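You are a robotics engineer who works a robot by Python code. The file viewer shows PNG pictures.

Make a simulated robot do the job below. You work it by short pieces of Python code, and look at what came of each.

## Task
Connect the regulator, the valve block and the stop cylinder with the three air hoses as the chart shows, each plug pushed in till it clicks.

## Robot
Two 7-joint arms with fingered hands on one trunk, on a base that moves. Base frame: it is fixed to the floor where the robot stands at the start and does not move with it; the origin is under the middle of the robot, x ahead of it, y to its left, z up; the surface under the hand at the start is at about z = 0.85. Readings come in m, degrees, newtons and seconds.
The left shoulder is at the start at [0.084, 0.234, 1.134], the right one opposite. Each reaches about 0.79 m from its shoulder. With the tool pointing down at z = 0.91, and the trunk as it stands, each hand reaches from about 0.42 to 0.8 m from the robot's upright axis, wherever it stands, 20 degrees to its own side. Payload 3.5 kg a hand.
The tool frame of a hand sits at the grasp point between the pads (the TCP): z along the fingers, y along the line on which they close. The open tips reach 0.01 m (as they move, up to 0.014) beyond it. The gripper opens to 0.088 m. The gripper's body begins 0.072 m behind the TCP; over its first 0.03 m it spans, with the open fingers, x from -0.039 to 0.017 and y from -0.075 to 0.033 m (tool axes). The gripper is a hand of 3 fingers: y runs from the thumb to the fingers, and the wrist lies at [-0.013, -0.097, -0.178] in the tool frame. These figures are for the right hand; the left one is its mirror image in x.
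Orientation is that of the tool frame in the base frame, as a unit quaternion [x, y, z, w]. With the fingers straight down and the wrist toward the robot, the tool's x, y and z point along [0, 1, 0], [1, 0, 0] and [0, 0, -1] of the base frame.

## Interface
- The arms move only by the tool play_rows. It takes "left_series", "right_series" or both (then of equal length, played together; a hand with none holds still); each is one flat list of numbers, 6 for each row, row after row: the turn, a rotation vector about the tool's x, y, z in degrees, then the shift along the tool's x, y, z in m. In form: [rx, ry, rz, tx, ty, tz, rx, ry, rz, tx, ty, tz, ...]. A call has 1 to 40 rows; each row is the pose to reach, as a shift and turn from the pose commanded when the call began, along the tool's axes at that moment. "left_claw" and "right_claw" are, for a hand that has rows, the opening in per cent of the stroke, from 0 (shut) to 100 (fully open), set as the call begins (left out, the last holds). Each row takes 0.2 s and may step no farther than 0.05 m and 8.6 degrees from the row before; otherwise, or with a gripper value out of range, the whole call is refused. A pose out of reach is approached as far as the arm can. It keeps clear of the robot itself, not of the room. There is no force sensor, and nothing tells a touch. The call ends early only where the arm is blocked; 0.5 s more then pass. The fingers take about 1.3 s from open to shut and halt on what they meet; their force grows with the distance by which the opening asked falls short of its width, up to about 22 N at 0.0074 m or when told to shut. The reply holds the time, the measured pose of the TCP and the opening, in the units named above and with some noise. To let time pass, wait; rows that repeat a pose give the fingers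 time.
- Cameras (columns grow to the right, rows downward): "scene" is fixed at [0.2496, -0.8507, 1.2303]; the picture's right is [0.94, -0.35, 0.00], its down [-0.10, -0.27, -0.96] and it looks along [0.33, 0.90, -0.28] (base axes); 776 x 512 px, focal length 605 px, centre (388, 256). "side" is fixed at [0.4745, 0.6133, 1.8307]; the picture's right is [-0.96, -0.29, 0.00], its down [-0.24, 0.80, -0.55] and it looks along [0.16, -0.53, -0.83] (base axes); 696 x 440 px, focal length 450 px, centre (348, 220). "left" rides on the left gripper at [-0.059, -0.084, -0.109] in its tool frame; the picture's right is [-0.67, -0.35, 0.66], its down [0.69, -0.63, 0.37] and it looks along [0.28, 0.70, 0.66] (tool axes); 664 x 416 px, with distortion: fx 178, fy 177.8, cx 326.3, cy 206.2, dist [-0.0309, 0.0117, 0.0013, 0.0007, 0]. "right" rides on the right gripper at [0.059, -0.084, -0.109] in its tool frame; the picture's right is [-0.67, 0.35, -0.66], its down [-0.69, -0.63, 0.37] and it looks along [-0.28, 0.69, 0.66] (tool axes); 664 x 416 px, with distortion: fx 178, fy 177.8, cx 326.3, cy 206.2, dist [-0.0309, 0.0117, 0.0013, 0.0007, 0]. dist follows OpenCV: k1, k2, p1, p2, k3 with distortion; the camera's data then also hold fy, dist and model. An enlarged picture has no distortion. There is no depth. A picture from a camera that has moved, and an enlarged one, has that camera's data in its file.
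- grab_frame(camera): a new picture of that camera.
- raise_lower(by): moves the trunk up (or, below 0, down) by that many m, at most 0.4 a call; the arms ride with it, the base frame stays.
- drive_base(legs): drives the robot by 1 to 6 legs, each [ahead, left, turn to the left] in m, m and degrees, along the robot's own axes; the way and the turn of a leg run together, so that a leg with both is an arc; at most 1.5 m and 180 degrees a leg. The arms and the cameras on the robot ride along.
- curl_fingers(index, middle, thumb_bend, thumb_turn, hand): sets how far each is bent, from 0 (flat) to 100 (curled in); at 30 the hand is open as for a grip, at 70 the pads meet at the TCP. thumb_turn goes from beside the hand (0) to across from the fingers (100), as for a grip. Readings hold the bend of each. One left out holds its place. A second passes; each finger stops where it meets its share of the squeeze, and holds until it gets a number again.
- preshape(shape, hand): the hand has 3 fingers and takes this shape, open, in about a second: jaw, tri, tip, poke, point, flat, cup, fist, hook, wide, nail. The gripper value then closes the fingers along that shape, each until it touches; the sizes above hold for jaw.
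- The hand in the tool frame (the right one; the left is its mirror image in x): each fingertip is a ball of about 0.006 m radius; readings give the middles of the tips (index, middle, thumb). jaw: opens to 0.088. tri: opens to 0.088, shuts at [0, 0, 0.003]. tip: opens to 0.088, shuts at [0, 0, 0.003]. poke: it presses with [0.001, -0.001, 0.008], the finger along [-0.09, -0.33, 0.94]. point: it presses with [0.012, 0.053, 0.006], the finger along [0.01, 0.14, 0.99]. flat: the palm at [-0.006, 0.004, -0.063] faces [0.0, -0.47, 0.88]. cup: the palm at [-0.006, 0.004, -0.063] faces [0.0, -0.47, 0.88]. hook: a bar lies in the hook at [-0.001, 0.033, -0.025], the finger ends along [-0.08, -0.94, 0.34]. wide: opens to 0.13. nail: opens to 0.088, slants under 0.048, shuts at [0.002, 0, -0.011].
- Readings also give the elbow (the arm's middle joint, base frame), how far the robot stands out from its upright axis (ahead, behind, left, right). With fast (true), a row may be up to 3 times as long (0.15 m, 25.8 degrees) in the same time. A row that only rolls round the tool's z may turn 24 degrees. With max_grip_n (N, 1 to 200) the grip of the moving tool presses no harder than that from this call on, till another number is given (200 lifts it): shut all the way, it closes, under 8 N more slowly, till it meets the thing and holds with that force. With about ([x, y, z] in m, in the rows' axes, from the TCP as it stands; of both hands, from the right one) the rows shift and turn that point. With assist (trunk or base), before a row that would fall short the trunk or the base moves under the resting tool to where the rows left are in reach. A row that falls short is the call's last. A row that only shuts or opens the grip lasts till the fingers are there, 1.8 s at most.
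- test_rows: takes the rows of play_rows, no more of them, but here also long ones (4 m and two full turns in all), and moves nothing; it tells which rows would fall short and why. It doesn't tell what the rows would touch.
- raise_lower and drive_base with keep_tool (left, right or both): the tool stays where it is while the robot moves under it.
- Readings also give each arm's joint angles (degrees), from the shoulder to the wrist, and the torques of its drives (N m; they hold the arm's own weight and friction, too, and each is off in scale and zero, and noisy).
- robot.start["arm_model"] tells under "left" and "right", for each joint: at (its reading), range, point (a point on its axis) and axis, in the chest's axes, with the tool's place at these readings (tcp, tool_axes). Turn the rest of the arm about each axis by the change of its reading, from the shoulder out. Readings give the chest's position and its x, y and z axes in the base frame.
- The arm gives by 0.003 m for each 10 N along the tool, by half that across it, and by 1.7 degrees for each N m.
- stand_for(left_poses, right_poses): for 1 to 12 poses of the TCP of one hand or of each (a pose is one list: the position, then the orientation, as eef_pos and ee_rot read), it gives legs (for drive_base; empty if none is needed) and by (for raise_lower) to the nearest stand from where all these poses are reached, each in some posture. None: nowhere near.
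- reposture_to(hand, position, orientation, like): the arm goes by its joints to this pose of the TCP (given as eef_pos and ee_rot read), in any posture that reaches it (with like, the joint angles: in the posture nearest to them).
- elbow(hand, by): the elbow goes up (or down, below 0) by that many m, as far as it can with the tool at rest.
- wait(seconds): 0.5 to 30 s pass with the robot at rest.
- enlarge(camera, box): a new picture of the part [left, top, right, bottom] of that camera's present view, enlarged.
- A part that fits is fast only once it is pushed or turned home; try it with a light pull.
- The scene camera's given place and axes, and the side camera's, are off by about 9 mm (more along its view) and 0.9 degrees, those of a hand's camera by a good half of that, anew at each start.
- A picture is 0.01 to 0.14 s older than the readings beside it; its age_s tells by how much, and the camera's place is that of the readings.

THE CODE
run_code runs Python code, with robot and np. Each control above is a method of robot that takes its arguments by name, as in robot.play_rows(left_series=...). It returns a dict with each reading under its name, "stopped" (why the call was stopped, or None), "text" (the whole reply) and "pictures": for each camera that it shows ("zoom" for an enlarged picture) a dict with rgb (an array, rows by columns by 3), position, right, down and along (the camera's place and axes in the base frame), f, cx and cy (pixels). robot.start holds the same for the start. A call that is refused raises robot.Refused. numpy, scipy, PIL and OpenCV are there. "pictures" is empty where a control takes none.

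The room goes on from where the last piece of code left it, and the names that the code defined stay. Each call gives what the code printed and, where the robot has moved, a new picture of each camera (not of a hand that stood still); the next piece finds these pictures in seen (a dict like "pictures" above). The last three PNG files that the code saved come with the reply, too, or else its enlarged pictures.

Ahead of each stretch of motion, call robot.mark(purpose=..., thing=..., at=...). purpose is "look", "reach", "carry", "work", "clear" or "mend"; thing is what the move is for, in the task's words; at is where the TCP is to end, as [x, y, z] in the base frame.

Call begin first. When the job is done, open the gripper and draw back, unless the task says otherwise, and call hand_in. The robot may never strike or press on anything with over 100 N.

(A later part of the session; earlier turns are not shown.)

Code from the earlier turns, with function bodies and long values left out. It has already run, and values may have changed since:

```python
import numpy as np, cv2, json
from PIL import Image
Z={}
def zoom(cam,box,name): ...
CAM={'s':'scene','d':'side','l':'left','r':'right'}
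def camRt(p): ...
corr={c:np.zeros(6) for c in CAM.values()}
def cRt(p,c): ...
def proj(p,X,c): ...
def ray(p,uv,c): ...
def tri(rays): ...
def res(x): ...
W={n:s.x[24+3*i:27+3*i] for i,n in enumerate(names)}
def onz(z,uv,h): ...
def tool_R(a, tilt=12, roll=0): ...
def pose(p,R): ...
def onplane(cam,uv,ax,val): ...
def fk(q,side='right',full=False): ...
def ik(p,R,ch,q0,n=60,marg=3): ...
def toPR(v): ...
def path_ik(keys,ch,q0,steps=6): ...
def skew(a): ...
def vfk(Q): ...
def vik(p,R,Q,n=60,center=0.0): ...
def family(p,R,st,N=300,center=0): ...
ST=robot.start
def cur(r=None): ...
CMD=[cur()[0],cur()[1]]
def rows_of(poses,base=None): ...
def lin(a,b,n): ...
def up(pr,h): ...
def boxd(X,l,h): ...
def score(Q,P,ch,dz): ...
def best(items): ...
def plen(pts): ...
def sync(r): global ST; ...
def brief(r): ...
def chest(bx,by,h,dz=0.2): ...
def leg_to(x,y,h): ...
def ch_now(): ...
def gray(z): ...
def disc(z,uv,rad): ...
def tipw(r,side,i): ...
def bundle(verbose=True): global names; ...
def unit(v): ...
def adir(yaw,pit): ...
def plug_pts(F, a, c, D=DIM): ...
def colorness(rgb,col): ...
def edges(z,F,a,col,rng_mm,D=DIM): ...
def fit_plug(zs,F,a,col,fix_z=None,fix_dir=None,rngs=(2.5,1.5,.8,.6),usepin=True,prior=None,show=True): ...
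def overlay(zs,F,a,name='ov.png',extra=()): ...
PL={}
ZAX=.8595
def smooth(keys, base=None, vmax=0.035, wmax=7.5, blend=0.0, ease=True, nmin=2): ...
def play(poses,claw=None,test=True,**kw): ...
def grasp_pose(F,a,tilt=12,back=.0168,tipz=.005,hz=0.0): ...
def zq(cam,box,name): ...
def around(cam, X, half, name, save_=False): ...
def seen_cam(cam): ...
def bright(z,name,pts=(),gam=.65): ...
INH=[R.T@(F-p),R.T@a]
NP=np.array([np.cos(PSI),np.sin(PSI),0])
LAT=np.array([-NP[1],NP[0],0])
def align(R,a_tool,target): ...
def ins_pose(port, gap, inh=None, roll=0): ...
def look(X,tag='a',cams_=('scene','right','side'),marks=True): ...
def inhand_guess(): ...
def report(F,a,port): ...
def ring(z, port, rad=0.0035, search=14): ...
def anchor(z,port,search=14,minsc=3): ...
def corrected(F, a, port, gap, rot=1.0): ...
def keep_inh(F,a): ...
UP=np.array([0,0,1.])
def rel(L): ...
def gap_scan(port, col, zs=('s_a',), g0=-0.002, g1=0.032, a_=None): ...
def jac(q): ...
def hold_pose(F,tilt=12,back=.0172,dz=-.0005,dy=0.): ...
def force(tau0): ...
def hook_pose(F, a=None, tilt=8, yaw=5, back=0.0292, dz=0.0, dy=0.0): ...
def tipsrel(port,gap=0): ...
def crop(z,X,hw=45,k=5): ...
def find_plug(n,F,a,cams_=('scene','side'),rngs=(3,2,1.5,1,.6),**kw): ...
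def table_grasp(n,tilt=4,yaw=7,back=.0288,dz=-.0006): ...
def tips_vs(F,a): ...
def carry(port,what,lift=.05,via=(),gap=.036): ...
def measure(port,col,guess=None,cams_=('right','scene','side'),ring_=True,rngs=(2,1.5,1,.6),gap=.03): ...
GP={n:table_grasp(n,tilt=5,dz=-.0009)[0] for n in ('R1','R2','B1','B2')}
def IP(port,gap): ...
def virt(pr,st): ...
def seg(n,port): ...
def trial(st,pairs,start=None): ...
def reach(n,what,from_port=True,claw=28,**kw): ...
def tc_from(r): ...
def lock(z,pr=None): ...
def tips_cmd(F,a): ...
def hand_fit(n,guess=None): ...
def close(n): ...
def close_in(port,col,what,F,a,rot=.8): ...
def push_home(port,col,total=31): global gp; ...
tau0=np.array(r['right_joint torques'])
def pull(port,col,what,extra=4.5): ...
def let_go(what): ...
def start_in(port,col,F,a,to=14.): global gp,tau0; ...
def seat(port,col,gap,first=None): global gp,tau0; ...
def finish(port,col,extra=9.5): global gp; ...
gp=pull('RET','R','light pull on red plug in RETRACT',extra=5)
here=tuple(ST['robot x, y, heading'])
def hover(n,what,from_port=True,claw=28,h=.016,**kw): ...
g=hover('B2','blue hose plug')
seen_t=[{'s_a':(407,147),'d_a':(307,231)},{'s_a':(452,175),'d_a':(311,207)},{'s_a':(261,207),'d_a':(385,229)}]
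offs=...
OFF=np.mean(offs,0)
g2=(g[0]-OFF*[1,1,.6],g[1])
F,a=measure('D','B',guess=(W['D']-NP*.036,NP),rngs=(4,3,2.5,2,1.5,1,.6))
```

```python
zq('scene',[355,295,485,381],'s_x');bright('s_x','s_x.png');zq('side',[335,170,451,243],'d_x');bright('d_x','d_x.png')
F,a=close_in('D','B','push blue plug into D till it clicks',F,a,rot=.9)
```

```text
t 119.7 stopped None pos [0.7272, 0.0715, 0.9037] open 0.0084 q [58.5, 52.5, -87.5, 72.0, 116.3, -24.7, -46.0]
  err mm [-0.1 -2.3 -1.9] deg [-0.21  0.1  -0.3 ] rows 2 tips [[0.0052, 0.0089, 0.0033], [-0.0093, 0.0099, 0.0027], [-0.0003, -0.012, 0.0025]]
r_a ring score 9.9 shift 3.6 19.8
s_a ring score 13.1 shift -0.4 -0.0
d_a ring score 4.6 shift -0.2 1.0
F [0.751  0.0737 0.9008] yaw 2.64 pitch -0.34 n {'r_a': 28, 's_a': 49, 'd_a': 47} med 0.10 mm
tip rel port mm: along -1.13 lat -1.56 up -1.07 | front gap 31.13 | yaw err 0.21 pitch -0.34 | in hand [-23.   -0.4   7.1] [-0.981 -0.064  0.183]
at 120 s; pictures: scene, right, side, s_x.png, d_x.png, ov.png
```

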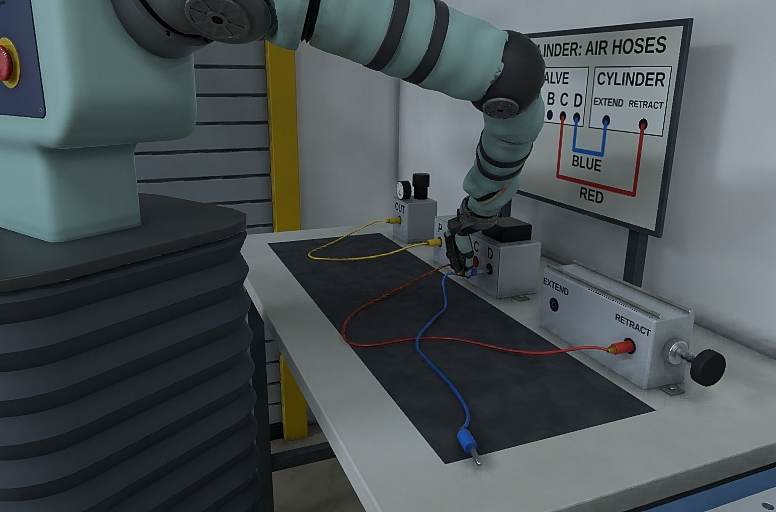

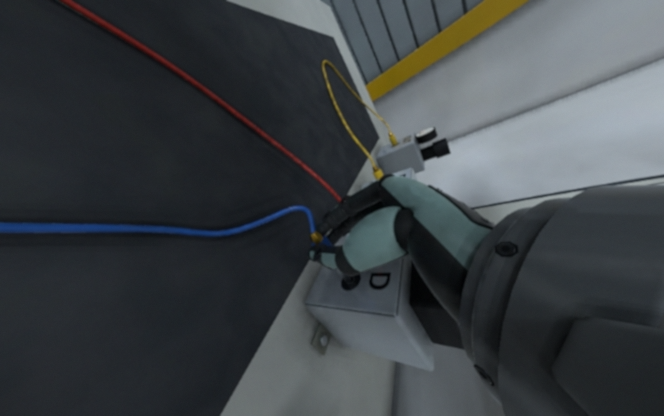

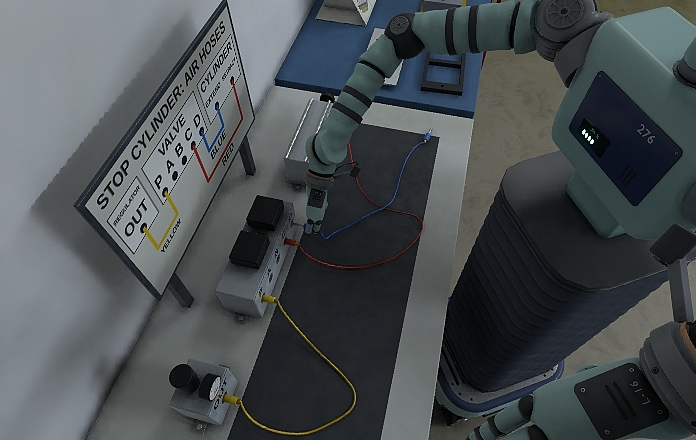

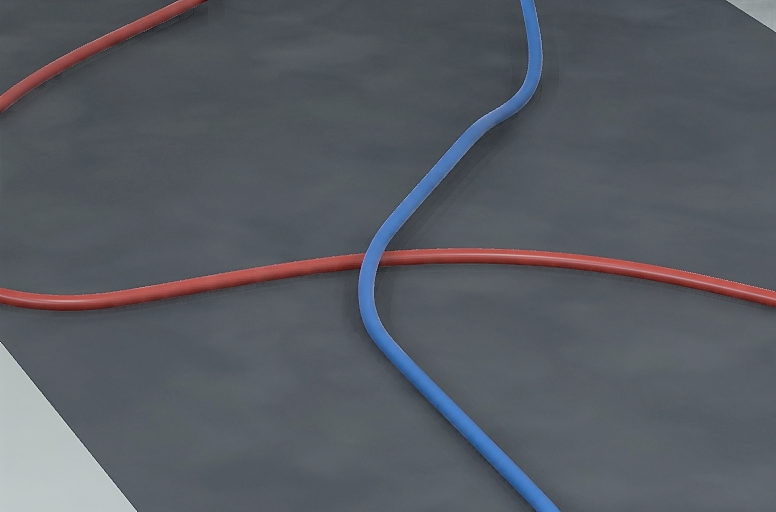

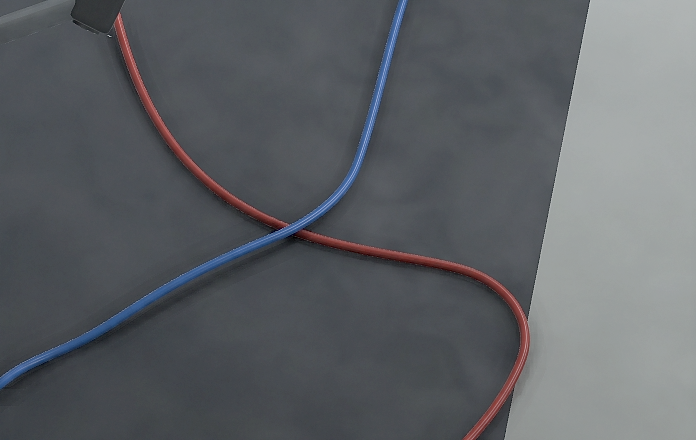

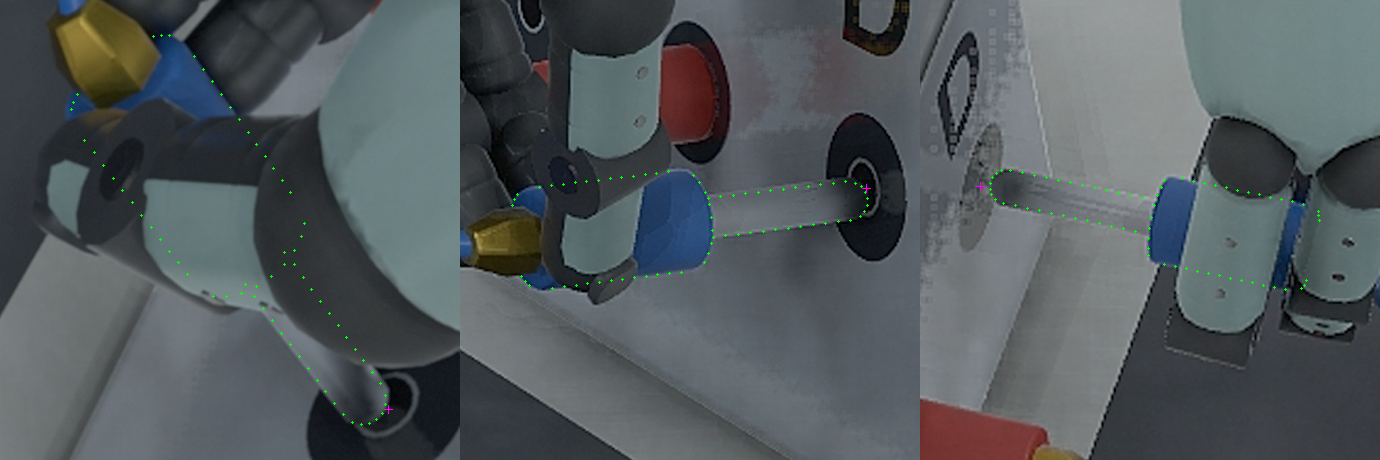

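```python
start_in('D','B',F,a,to=14.5)
around('side',W['D']-NP*.03,0,'d_a')
F,a=fit_plug(['s_a','d_a'],W['D']-NP*gp,NP,'B',rngs=(2.5,2,1.5,1,.6),show=False);overlay(['s_a','d_a'],F,a,extra=[W['D']]);report(F,a,'D')
```

```text
t 120.9 stopped None pos [0.7431, 0.0748, 0.906] open 0.0099 q [57.1, 50.4, -83.1, 66.4, 120.6, -29.6, -50.9]
  err mm [-0.8 -1.5 -0. ] deg [-0.23  0.21 -0.18] rows 4 tips [[0.0052, 0.0089, 0.0033], [-0.0093, 0.0099, 0.0027], [0.0006, -0.0115, 0.0025]]
force N along 3.4 lat 0.1 up -1.0 [ 0.18  1.32  0.3  -1.45 -0.3   0.29 -0.08]
s_a gap 18.0 mm score 18.9
tips rel F [array([-26.1,   8.3,   0.1]), array([-12.1,  10.3,   3.2]), array([-20.3, -11.7,   1.8])]
tips rel F (hand camera) [array([-25.3,   9.7,   0.2]), array([-11.3,  11.8,   3.4]), array([-19.5, -10.3,   1.8])]
F [0.7643 0.0765 0.9019] yaw 2.22 pitch -1.00 n {'s_a': 41, 'd_a': 40} med 0.10 mm
tip rel port mm: along 12.29 lat 0.48 up -0.30 | front gap 17.71 | yaw err -0.20 pitch -1.00 | in hand [-20.2  -0.7   7.8] [-0.979 -0.073  0.192]
at 121 s; pictures: scene, right, side, s_a.png, r_a.png, ov.png
```

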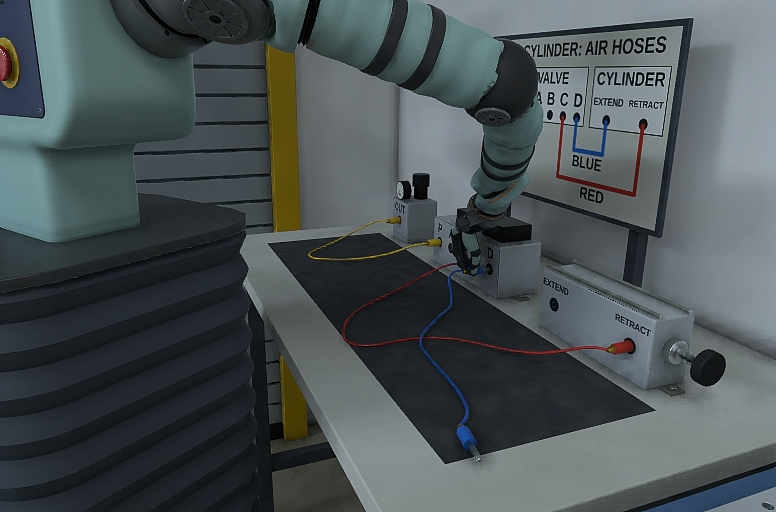

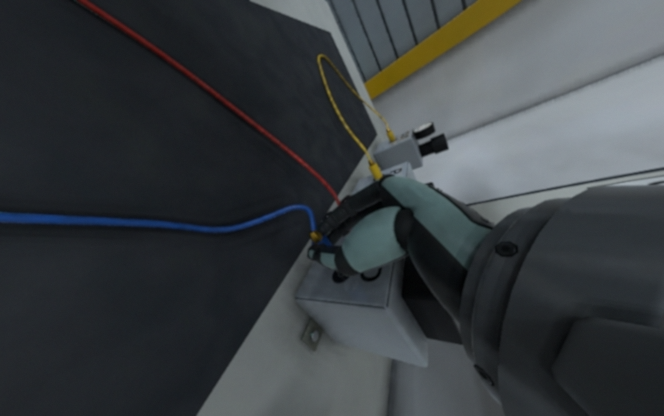

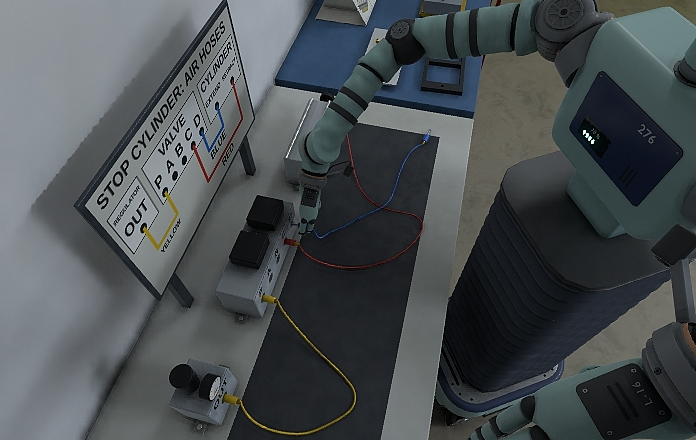

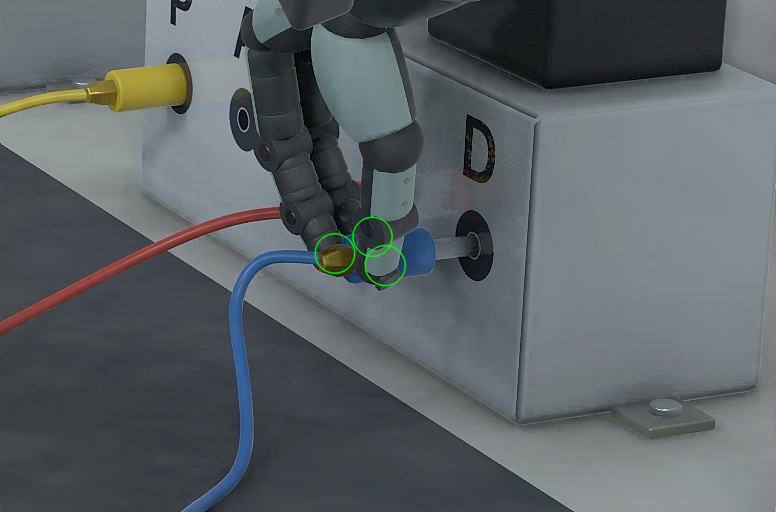

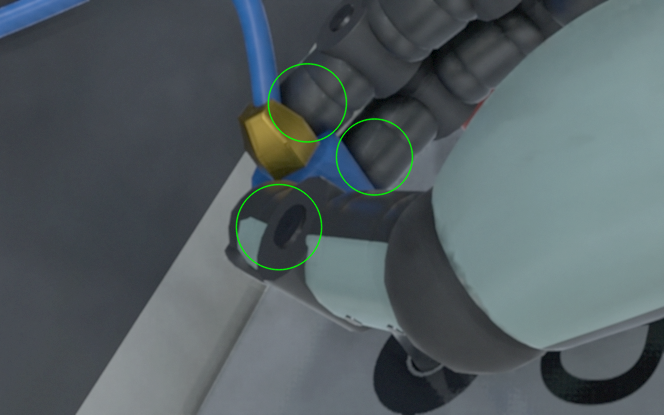

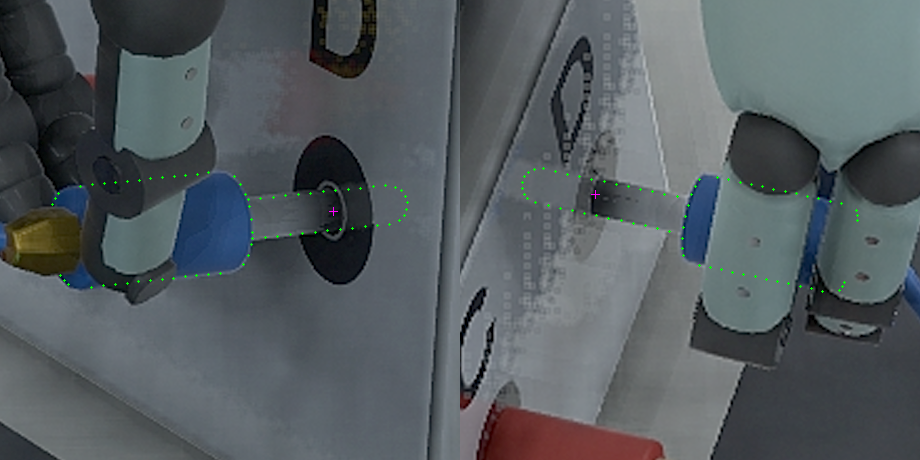

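```python
def seat(port,col,gap,first=None,back=.0298,dz=-.0008,dy=0):
    global tau0,gp
    t,tp=hook_pose(W[port]-NP*gap,NP,tilt=8,yaw=7,back=back,dz=dz,dy=dy)
    play([(CMD[0]-NP*.002,CMD[1]),((CMD[0]-NP*.002+t[0])/2,lin(tuple(CMD),t,2)[0][1]),t],claw=21)
    around('scene',W[port]-NP*.03,0,'s_a');g2=gap_scan(port,col,('s_a',))
    if abs(g2-gap)>.0015: print('plug moved');look(W[port]-NP*.03);return
    r=play([tuple(CMD)],claw=0,max_grip_n=200);tau0=np.array(r['right_joint torques']);tipsrel(port,g2)
    L=first or g2*1e3+2
    play(rel([(L*.15,0,-.1),(L*.4,0,-.4),(L*.65,0,-.7),(L*.87,0,-.9),(L,0,-1)]));force(tau0)
    look(W[port]-NP*.03,cams_=('scene','right'));gp=gap_scan(port,col,('s_a',));tipsrel(port,gp)
seat('D','B',.0177,dy=.0005)
```

```text
t 122.0 stopped None pos [0.7404, 0.074, 0.9018] open 0.0171 q [56.1, 48.8, -80.0, 62.8, 125.5, -36.5, -54.8]
  err mm [ 0.2 -1.8 -1.2] deg [-0.17  0.42 -0.13] rows 3 tips [[0.0046, 0.0128, 0.0033], [-0.0089, 0.0154, 0.0037], [-0.0006, -0.0157, 0.002]]
s_a gap 16.9 mm score 18.8
t 122.9 stopped None pos [0.7403, 0.074, 0.9018] open 0.01 q [56.1, 48.8, -80.1, 62.8, 125.4, -36.5, -54.7]
  err mm [ 0.1 -1.8 -1.2] deg [-0.16  0.29 -0.12] rows 1 tips [[0.0058, 0.0083, 0.0029], [-0.009, 0.0116, 0.0031], [0.0001, -0.0109, 0.0024]]
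tips rel F [array([-31.2,   6.6,  -3.7]), array([-17. ,  11.7,  -2. ]), array([-23.4, -11.7,  -2.1])]
t 124.4 stopped None pos [0.7493, 0.0744, 0.9018] open 0.0082 q [55.3, 45.7, -76.6, 55.6, 129.1, -41.7, -59.1]
  err mm [-9.8 -2.2 -0.2] deg [-0.22  0.64  0.45] rows 5 tips [[0.0016, 0.0069, 0.0029], [-0.0098, 0.0101, 0.0033], [0.0021, -0.0107, 0.0017]]
force N along 21.7 lat 1.7 up -2.3 [ 5.66  8.85  2.07 -6.75 -1.83  2.61 -0.58]
s_a gap 11.1 mm score 17.9
tips rel F [array([-23.8,   5.7,  -3.1]), array([-13. ,  10.4,  -2.1]), array([-22.2, -11.8,  -1.6])]
at 124 s; pictures: scene, right, left, side, s_a.png, r_a.png
```

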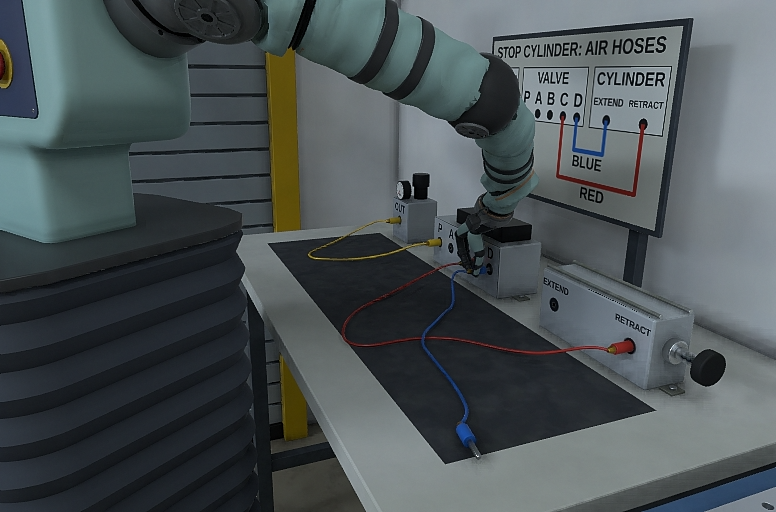

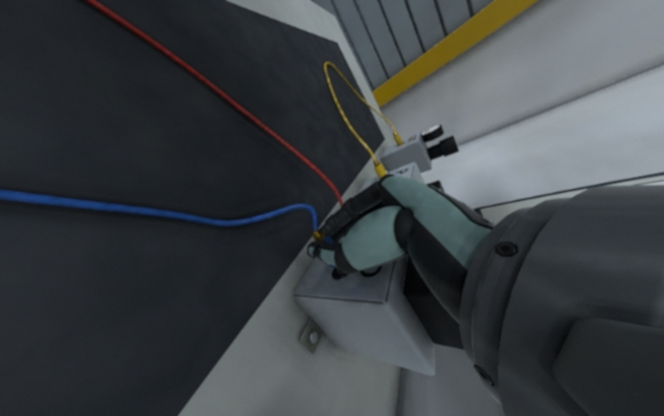

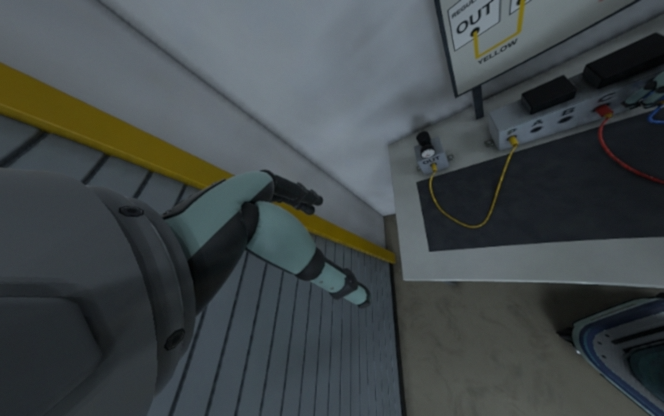

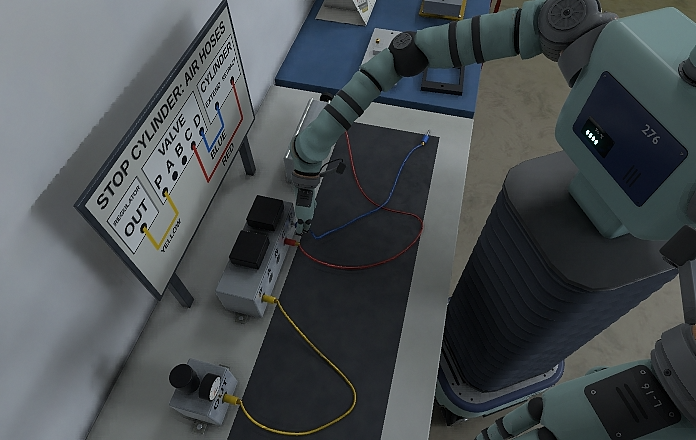

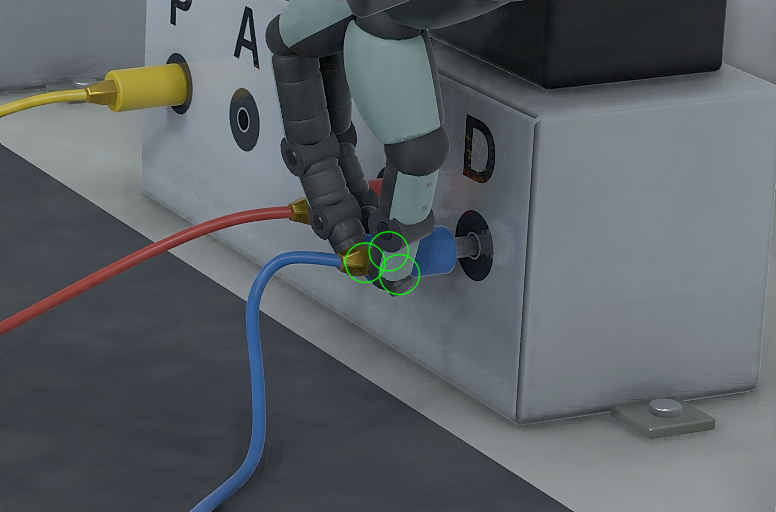

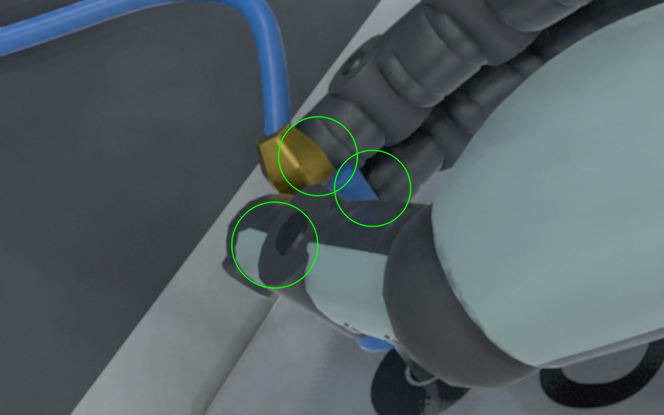

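```python
around('side',W['D']-NP*.03,0,'d_a')
F,a=fit_plug(['s_a','d_a'],W['D']-NP*gp,NP,'B',rngs=(2,1.5,1,.6),show=False);overlay(['s_a','d_a'],F,a,extra=[W['D']]);report(F,a,'D');bright('d_a','d_a.png')
```

```text
F [0.7717 0.0772 0.9015] yaw 2.03 pitch 0.19 n {'s_a': 36, 'd_a': 40} med 0.11 mm
tip rel port mm: along 19.65 lat 0.74 up -0.10 | front gap 10.35 | yaw err -0.39 pitch 0.19 | in hand [-22.3  -1.1   3.2] [-0.983 -0.136  0.125]
at 124 s; pictures: ov.png, d_a.png
```

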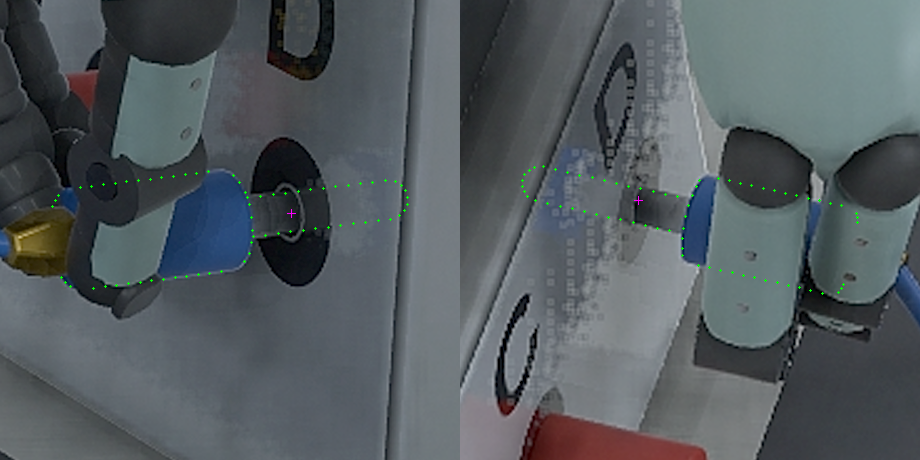

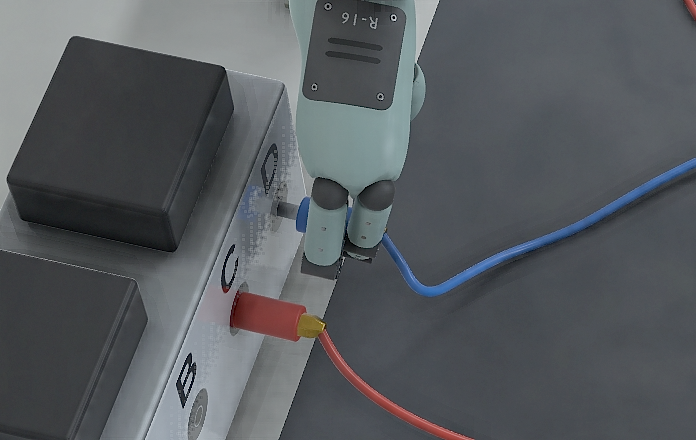

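```python
r=play(rel([(3,-.3,.2),(7,-.5,.3),(11,-.6,.2),(13.5,-.7,0)]));force(tau0)
look(W['D']-NP*.03,cams_=('scene','right'));gp=gap_scan('D','B',('s_a',));tipsrel('D',gp)
```

```text
t 125.6 stopped None pos [0.7596, 0.0756, 0.9015] open 0.0079 q [55.3, 43.3, -74.2, 49.8, 131.5, -45.5, -62.1]
  err mm [-13.   -0.9  -0.5] deg [-0.22  0.52  0.57] rows 4 tips [[0.0032, 0.0074, 0.0023], [-0.0098, 0.0101, 0.0033], [0.0029, -0.0101, 0.0018]]
force N along 29.3 lat 1.3 up -1.0 [ 8.43 11.83  3.25 -9.25 -2.26  3.62 -0.91]
s_a gap 0.9 mm score 15.1
tips rel F [array([-25.4,   6.8,  -3. ]), array([-12.8,  11.2,  -2.4]), array([-22.9, -10.5,  -2.2])]
at 126 s; pictures: scene, right, side, s_a.png, r_a.png
```

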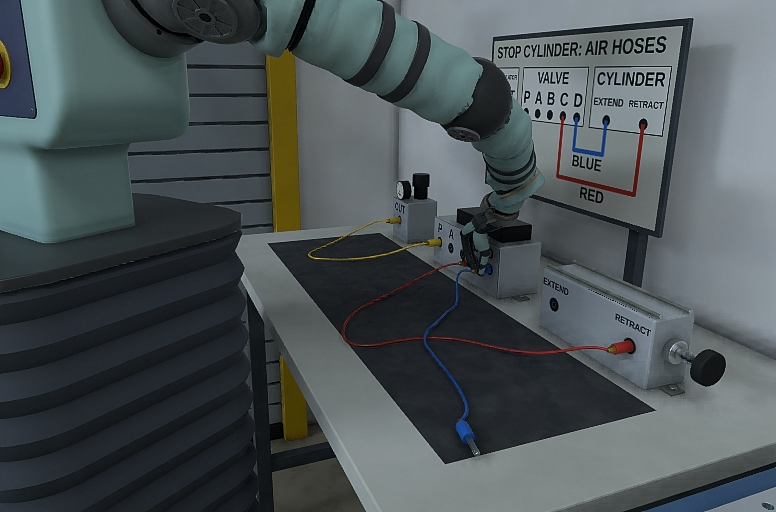

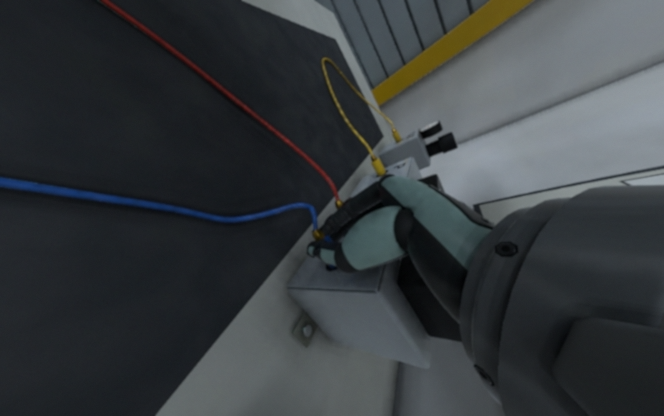

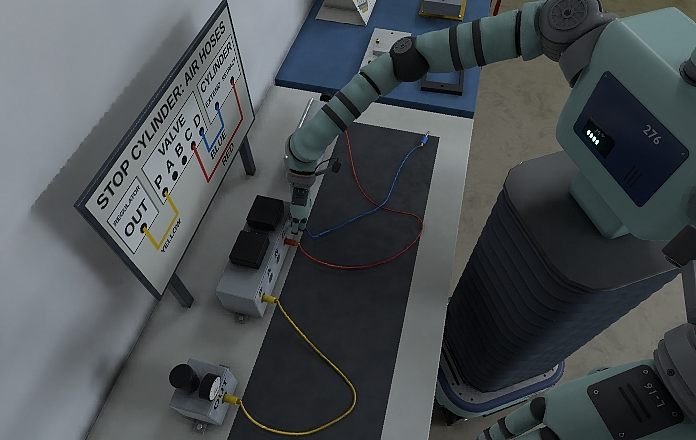

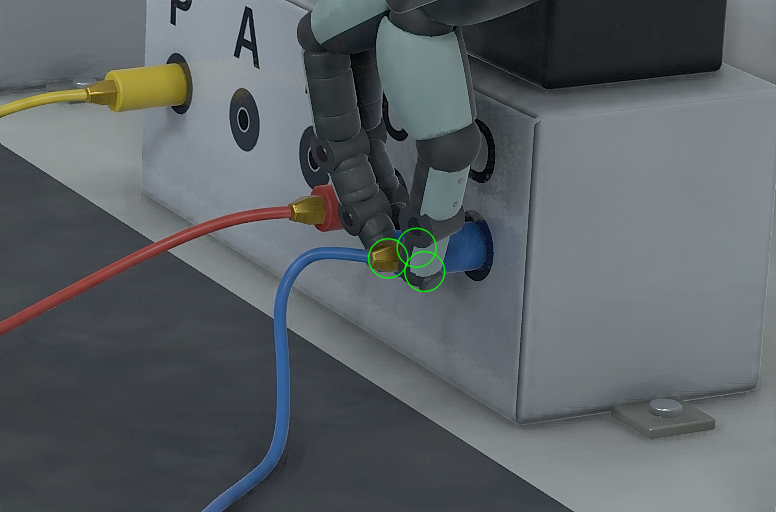

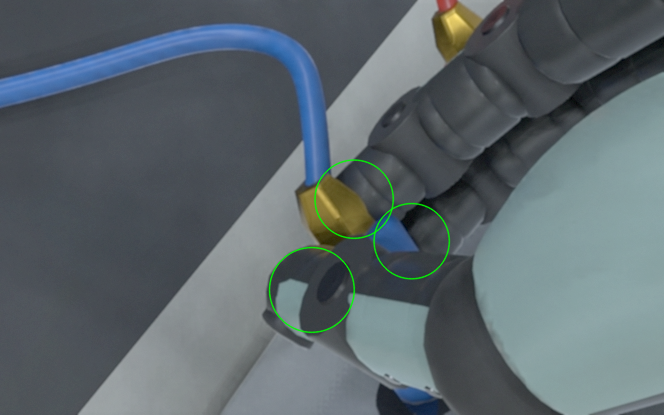

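```python
Z['s_20']=Z['s_a']
r=play(rel([(1.5,-.2,0),(2.8,-.3,0)]));force(tau0)
around('scene',W['D']-NP*.03,0,'s_a');gp=gap_scan('D','B',('s_a',));Z['s_30']=Z['s_a']
Image.fromarray(np.hstack([crop(z,W['D']) for z in ('s_20','s_30')])).save('cmp.png')
```

```text
t 126.5 stopped None pos [0.7596, 0.0748, 0.9023] open 0.0079 q [55.2, 42.6, -73.6, 48.3, 132.2, -46.6, -62.9]
  err mm [-15.8  -1.5   0.3] deg [-0.39  0.97  0.79] rows 2 tips [[0.0032, 0.0074, 0.0023], [-0.0098, 0.0101, 0.0033], [0.0029, -0.0101, 0.0018]]
force N along 36.5 lat 2.0 up -0.8 [ 10.62  14.76   4.24 -11.17  -2.68   4.63  -1.11]
s_a gap 0.9 mm score 15.3
at 126 s; pictures: scene, side, cmp.png
```

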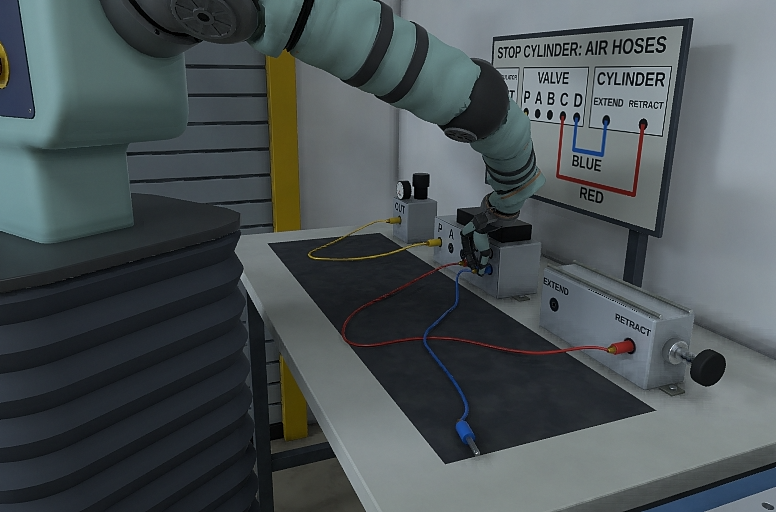

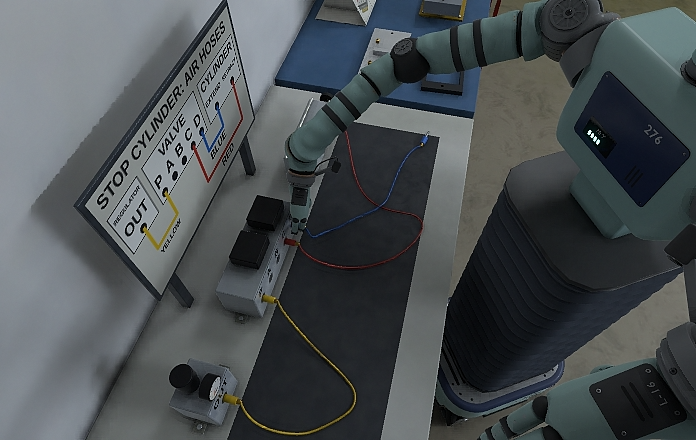

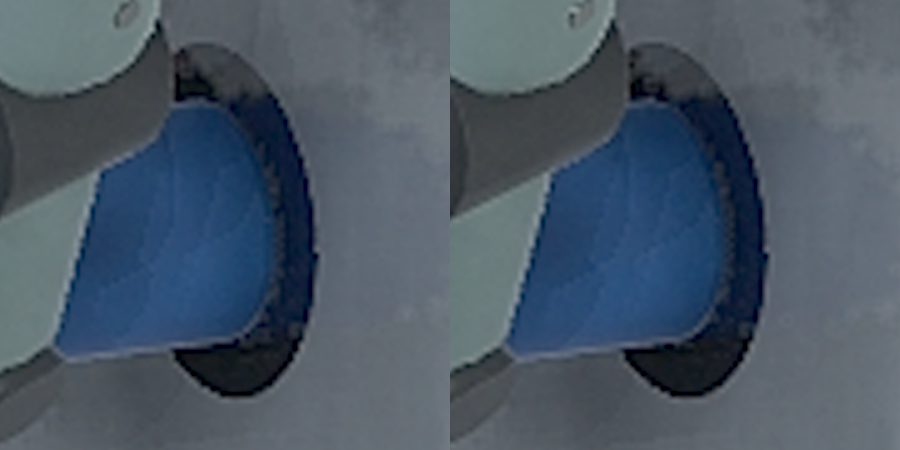

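```python
gp=pull('D','B','light pull on blue plug in D',extra=5)
let_go('blue plug in D')
around('scene',W['D']-NP*.03,0,'s_a');gap_scan('D','B',('s_a',))
S1=seen_cam('scene')
def s2w(uv): 
    t,d=ray(S1,uv,corr['scene']);return t+d*(ZAX-t[2])/d[2]
T=s2w((477,453));Bc=s2w((465,432));a0=unit(T-Bc);print(T,Bc,a0)
F,a=find_plug('B1',T-a0*.027,a0,rngs=(5,4,3,2,1.5,1,.6),fix_z=ZAX);bright('s_p','s_p.png');bright('d_p','d_p.png')
```

```text
t 127.4 stopped None pos [0.7571, 0.0742, 0.9012] open 0.0073 q [55.8, 46.2, -77.9, 56.2, 129.3, -40.2, -59.2]
  err mm [ 2.5 -1.2 -1.8] deg [-0.16  0.29 -0.  ] rows 3 tips [[0.0013, 0.0065, 0.0024], [-0.0101, 0.0107, 0.003], [0.0016, -0.0089, 0.0017]]
force N along -4.6 lat -1.6 up 0.2 [-1.74 -1.07 -1.38  0.83  0.32 -0.68  0.16]
s_a gap 0.9 mm score 13.0
t 128.7 stopped None pos [0.7552, 0.0735, 0.9019] open 0.027 q [55.8, 46.3, -78.0, 56.5, 129.2, -39.9, -59.0]
  err mm [ 0.6 -1.9 -1.1] deg [-0.17  0.42 -0.13] rows 1 tips [[0.0052, 0.0189, 0.0032], [-0.0096, 0.0183, 0.0031], [-0.0006, -0.0201, 0.0024]]
s_a gap 0.8 mm score 11.9
[ 0.5263 -0.362   0.8595] [ 0.5321 -0.3227  0.8595] [-0.1466 -0.9892  0.    ]
F [ 0.5302 -0.336   0.8595] yaw -98.51 pitch 0.00 n {'s_p': 70, 'd_p': 67} med 0.10 mm
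at 129 s; pictures: scene, right, left, side, ov.png, s_p.png, d_p.png
```

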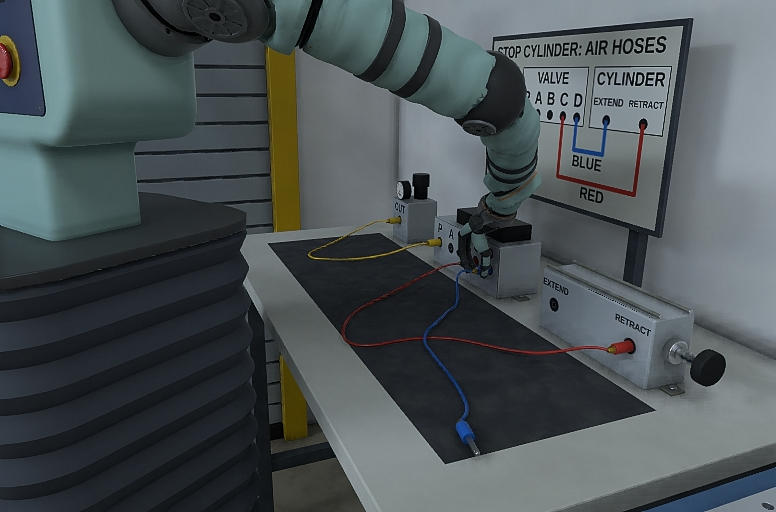

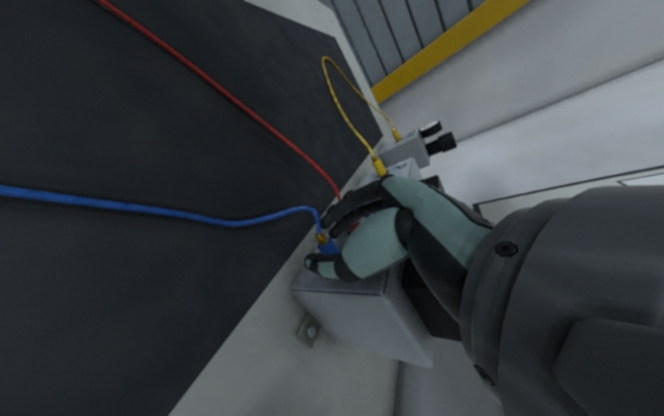

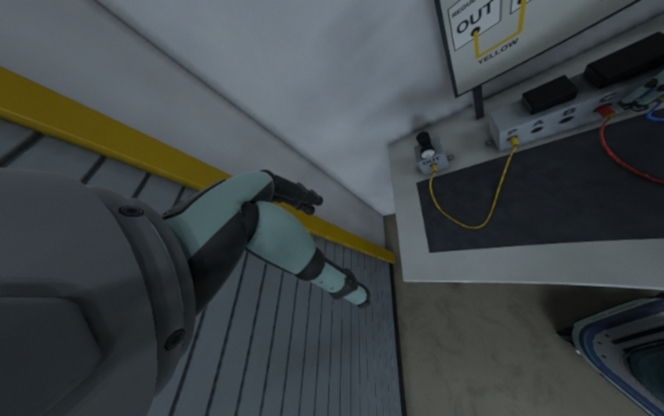

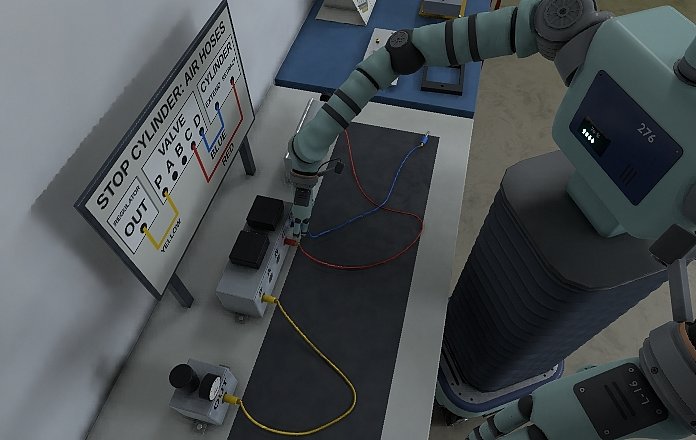

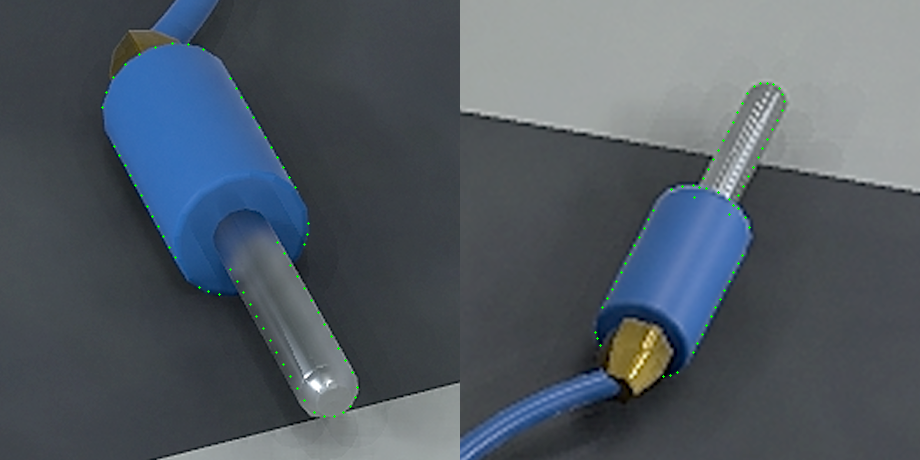

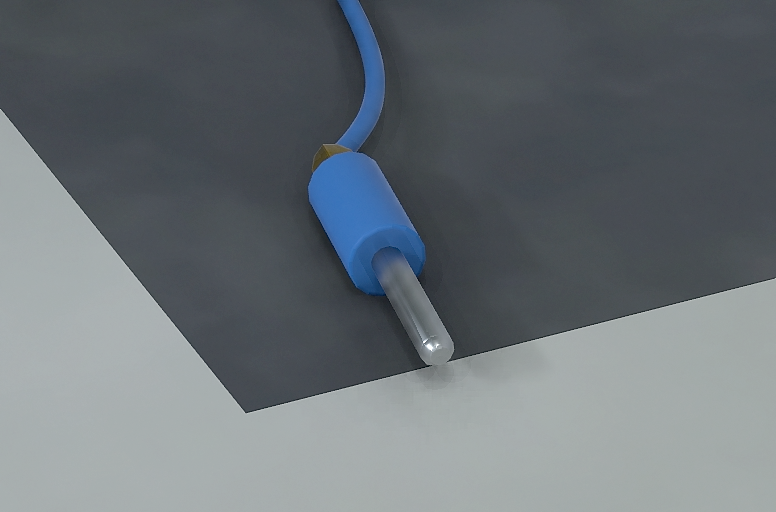

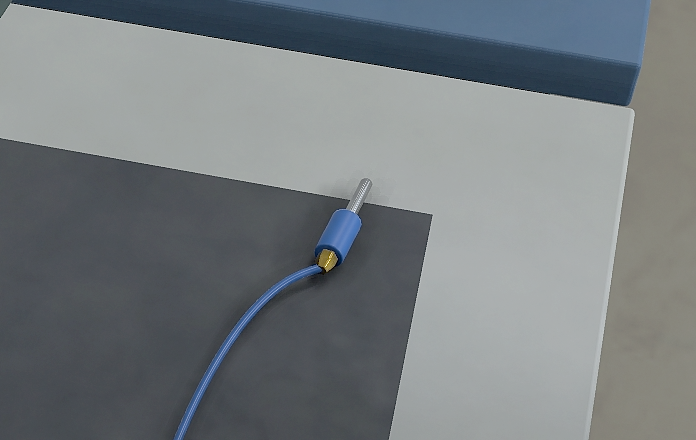

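```python
g,tp=table_grasp('B1',tilt=7,dz=-.0007,back=.029);g=(g[0]-OFF*[1,1,.5],g[1]);GP['B1']=g
print(trial(here,[('B1','EXT')]))
robot.mark(purpose='reach',thing='second blue hose plug',at=[float(v) for v in g[0]])
keys=[(CMD[0]-NP*.008+UP*.035,CMD[1]),(CMD[0]-NP*.05+UP*.05-LAT*.015,CMD[1])]
r=play(smooth(keys+[up(g,.06),up(g,.02)],blend=.016)+lin(up(g,.02),g,2),claw=28);tips_vs(*PL['B1'])
look(PL['B1'][0]-PL['B1'][1]*.012,cams_=('scene','right'))
for p_,c_ in (('D','B'),('C','R')): around('scene',W[p_]-NP*.03,0,'s_g');gap_scan(p_,c_,('s_g',))
```

```text
every row is in reach
t 133.4 stopped None pos [0.5351, -0.3168, 0.8616] open 0.0266 q [-8.4, 84.6, -64.9, 124.6, 8.5, -76.1, 145.7]
  err mm [-1.1 -2.2  1.3] deg [-0.2   0.02 -0.19] rows 21 tips [[0.0046, 0.018, 0.0024], [-0.0096, 0.0183, 0.0031], [-0.0002, -0.0188, 0.0019]]
tips rel F [array([-26. ,  19.3,  -1.1]), array([-12. ,  21.3,  -0.1]), array([-17. , -16.6,   0.5])]
s_g gap 0.7 mm score 20.8
s_g gap 0.5 mm score 25.0
at 133 s; pictures: scene, right, side, s_a.png, r_a.png
```

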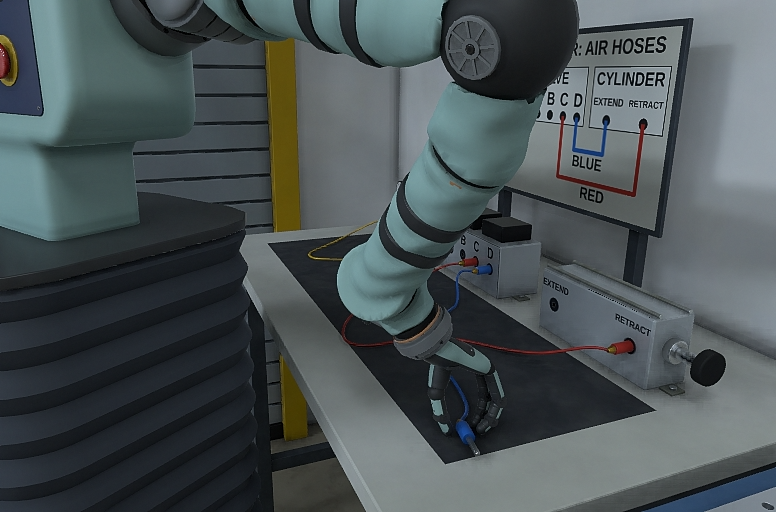

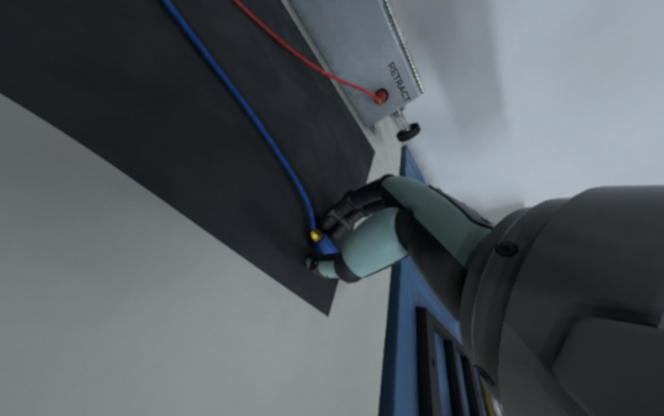

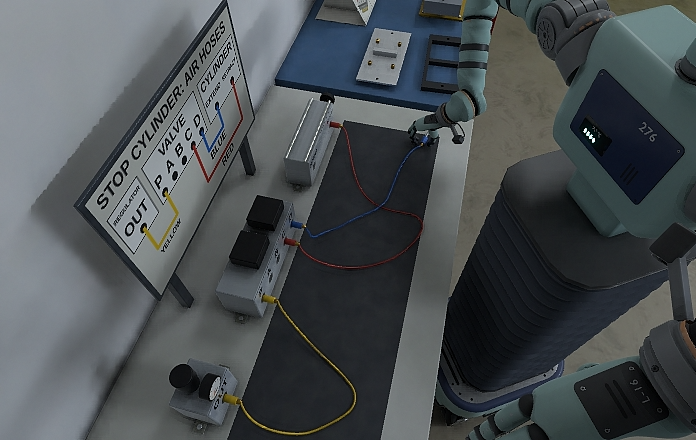

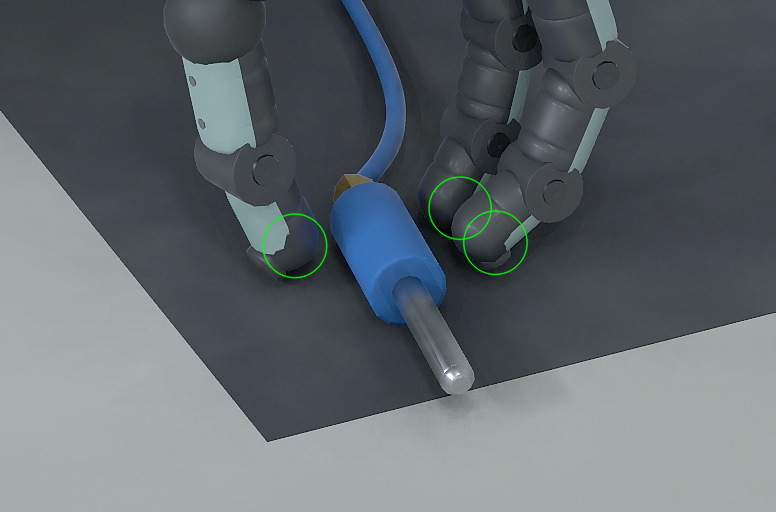

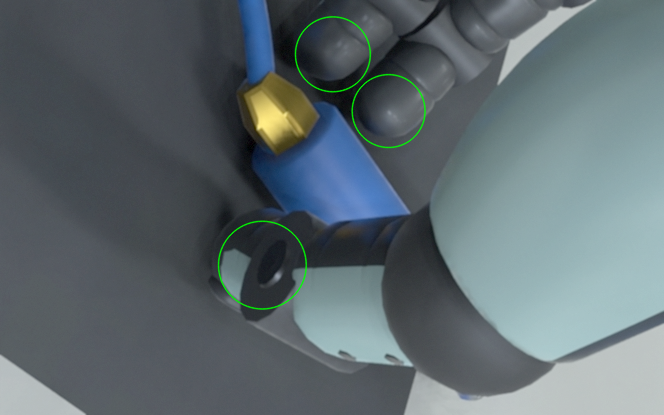

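```python
close('B1')
```

```text
t 134.7 stopped None pos [0.5346, -0.3167, 0.8613] open 0.0113 q [-8.3, 84.6, -64.8, 124.8, 8.6, -76.2, 145.7]
  err mm [-1.6 -2.1  1. ] deg [-0.2   0.02 -0.19] rows 1 tips [[0.0051, 0.008, 0.0047], [-0.0087, 0.0109, 0.0043], [-0.0002, -0.0164, 0.0011]]
F [ 0.5289 -0.3344  0.8581] yaw -99.04 pitch -0.28 n {'r_a': 23, 's_a': 66} med 0.14 mm
tips rel F (hand camera) [array([-26.2,  11.3,  -3.2]), array([-13. ,  16. ,  -1.2]), array([-18.2, -12.2,   1.4])]
[array([-0.0196, -0.0067,  0.0047]), array([-0.9834, -0.13  ,  0.1267])]
at 135 s; pictures: scene, right, side, ov.png
```

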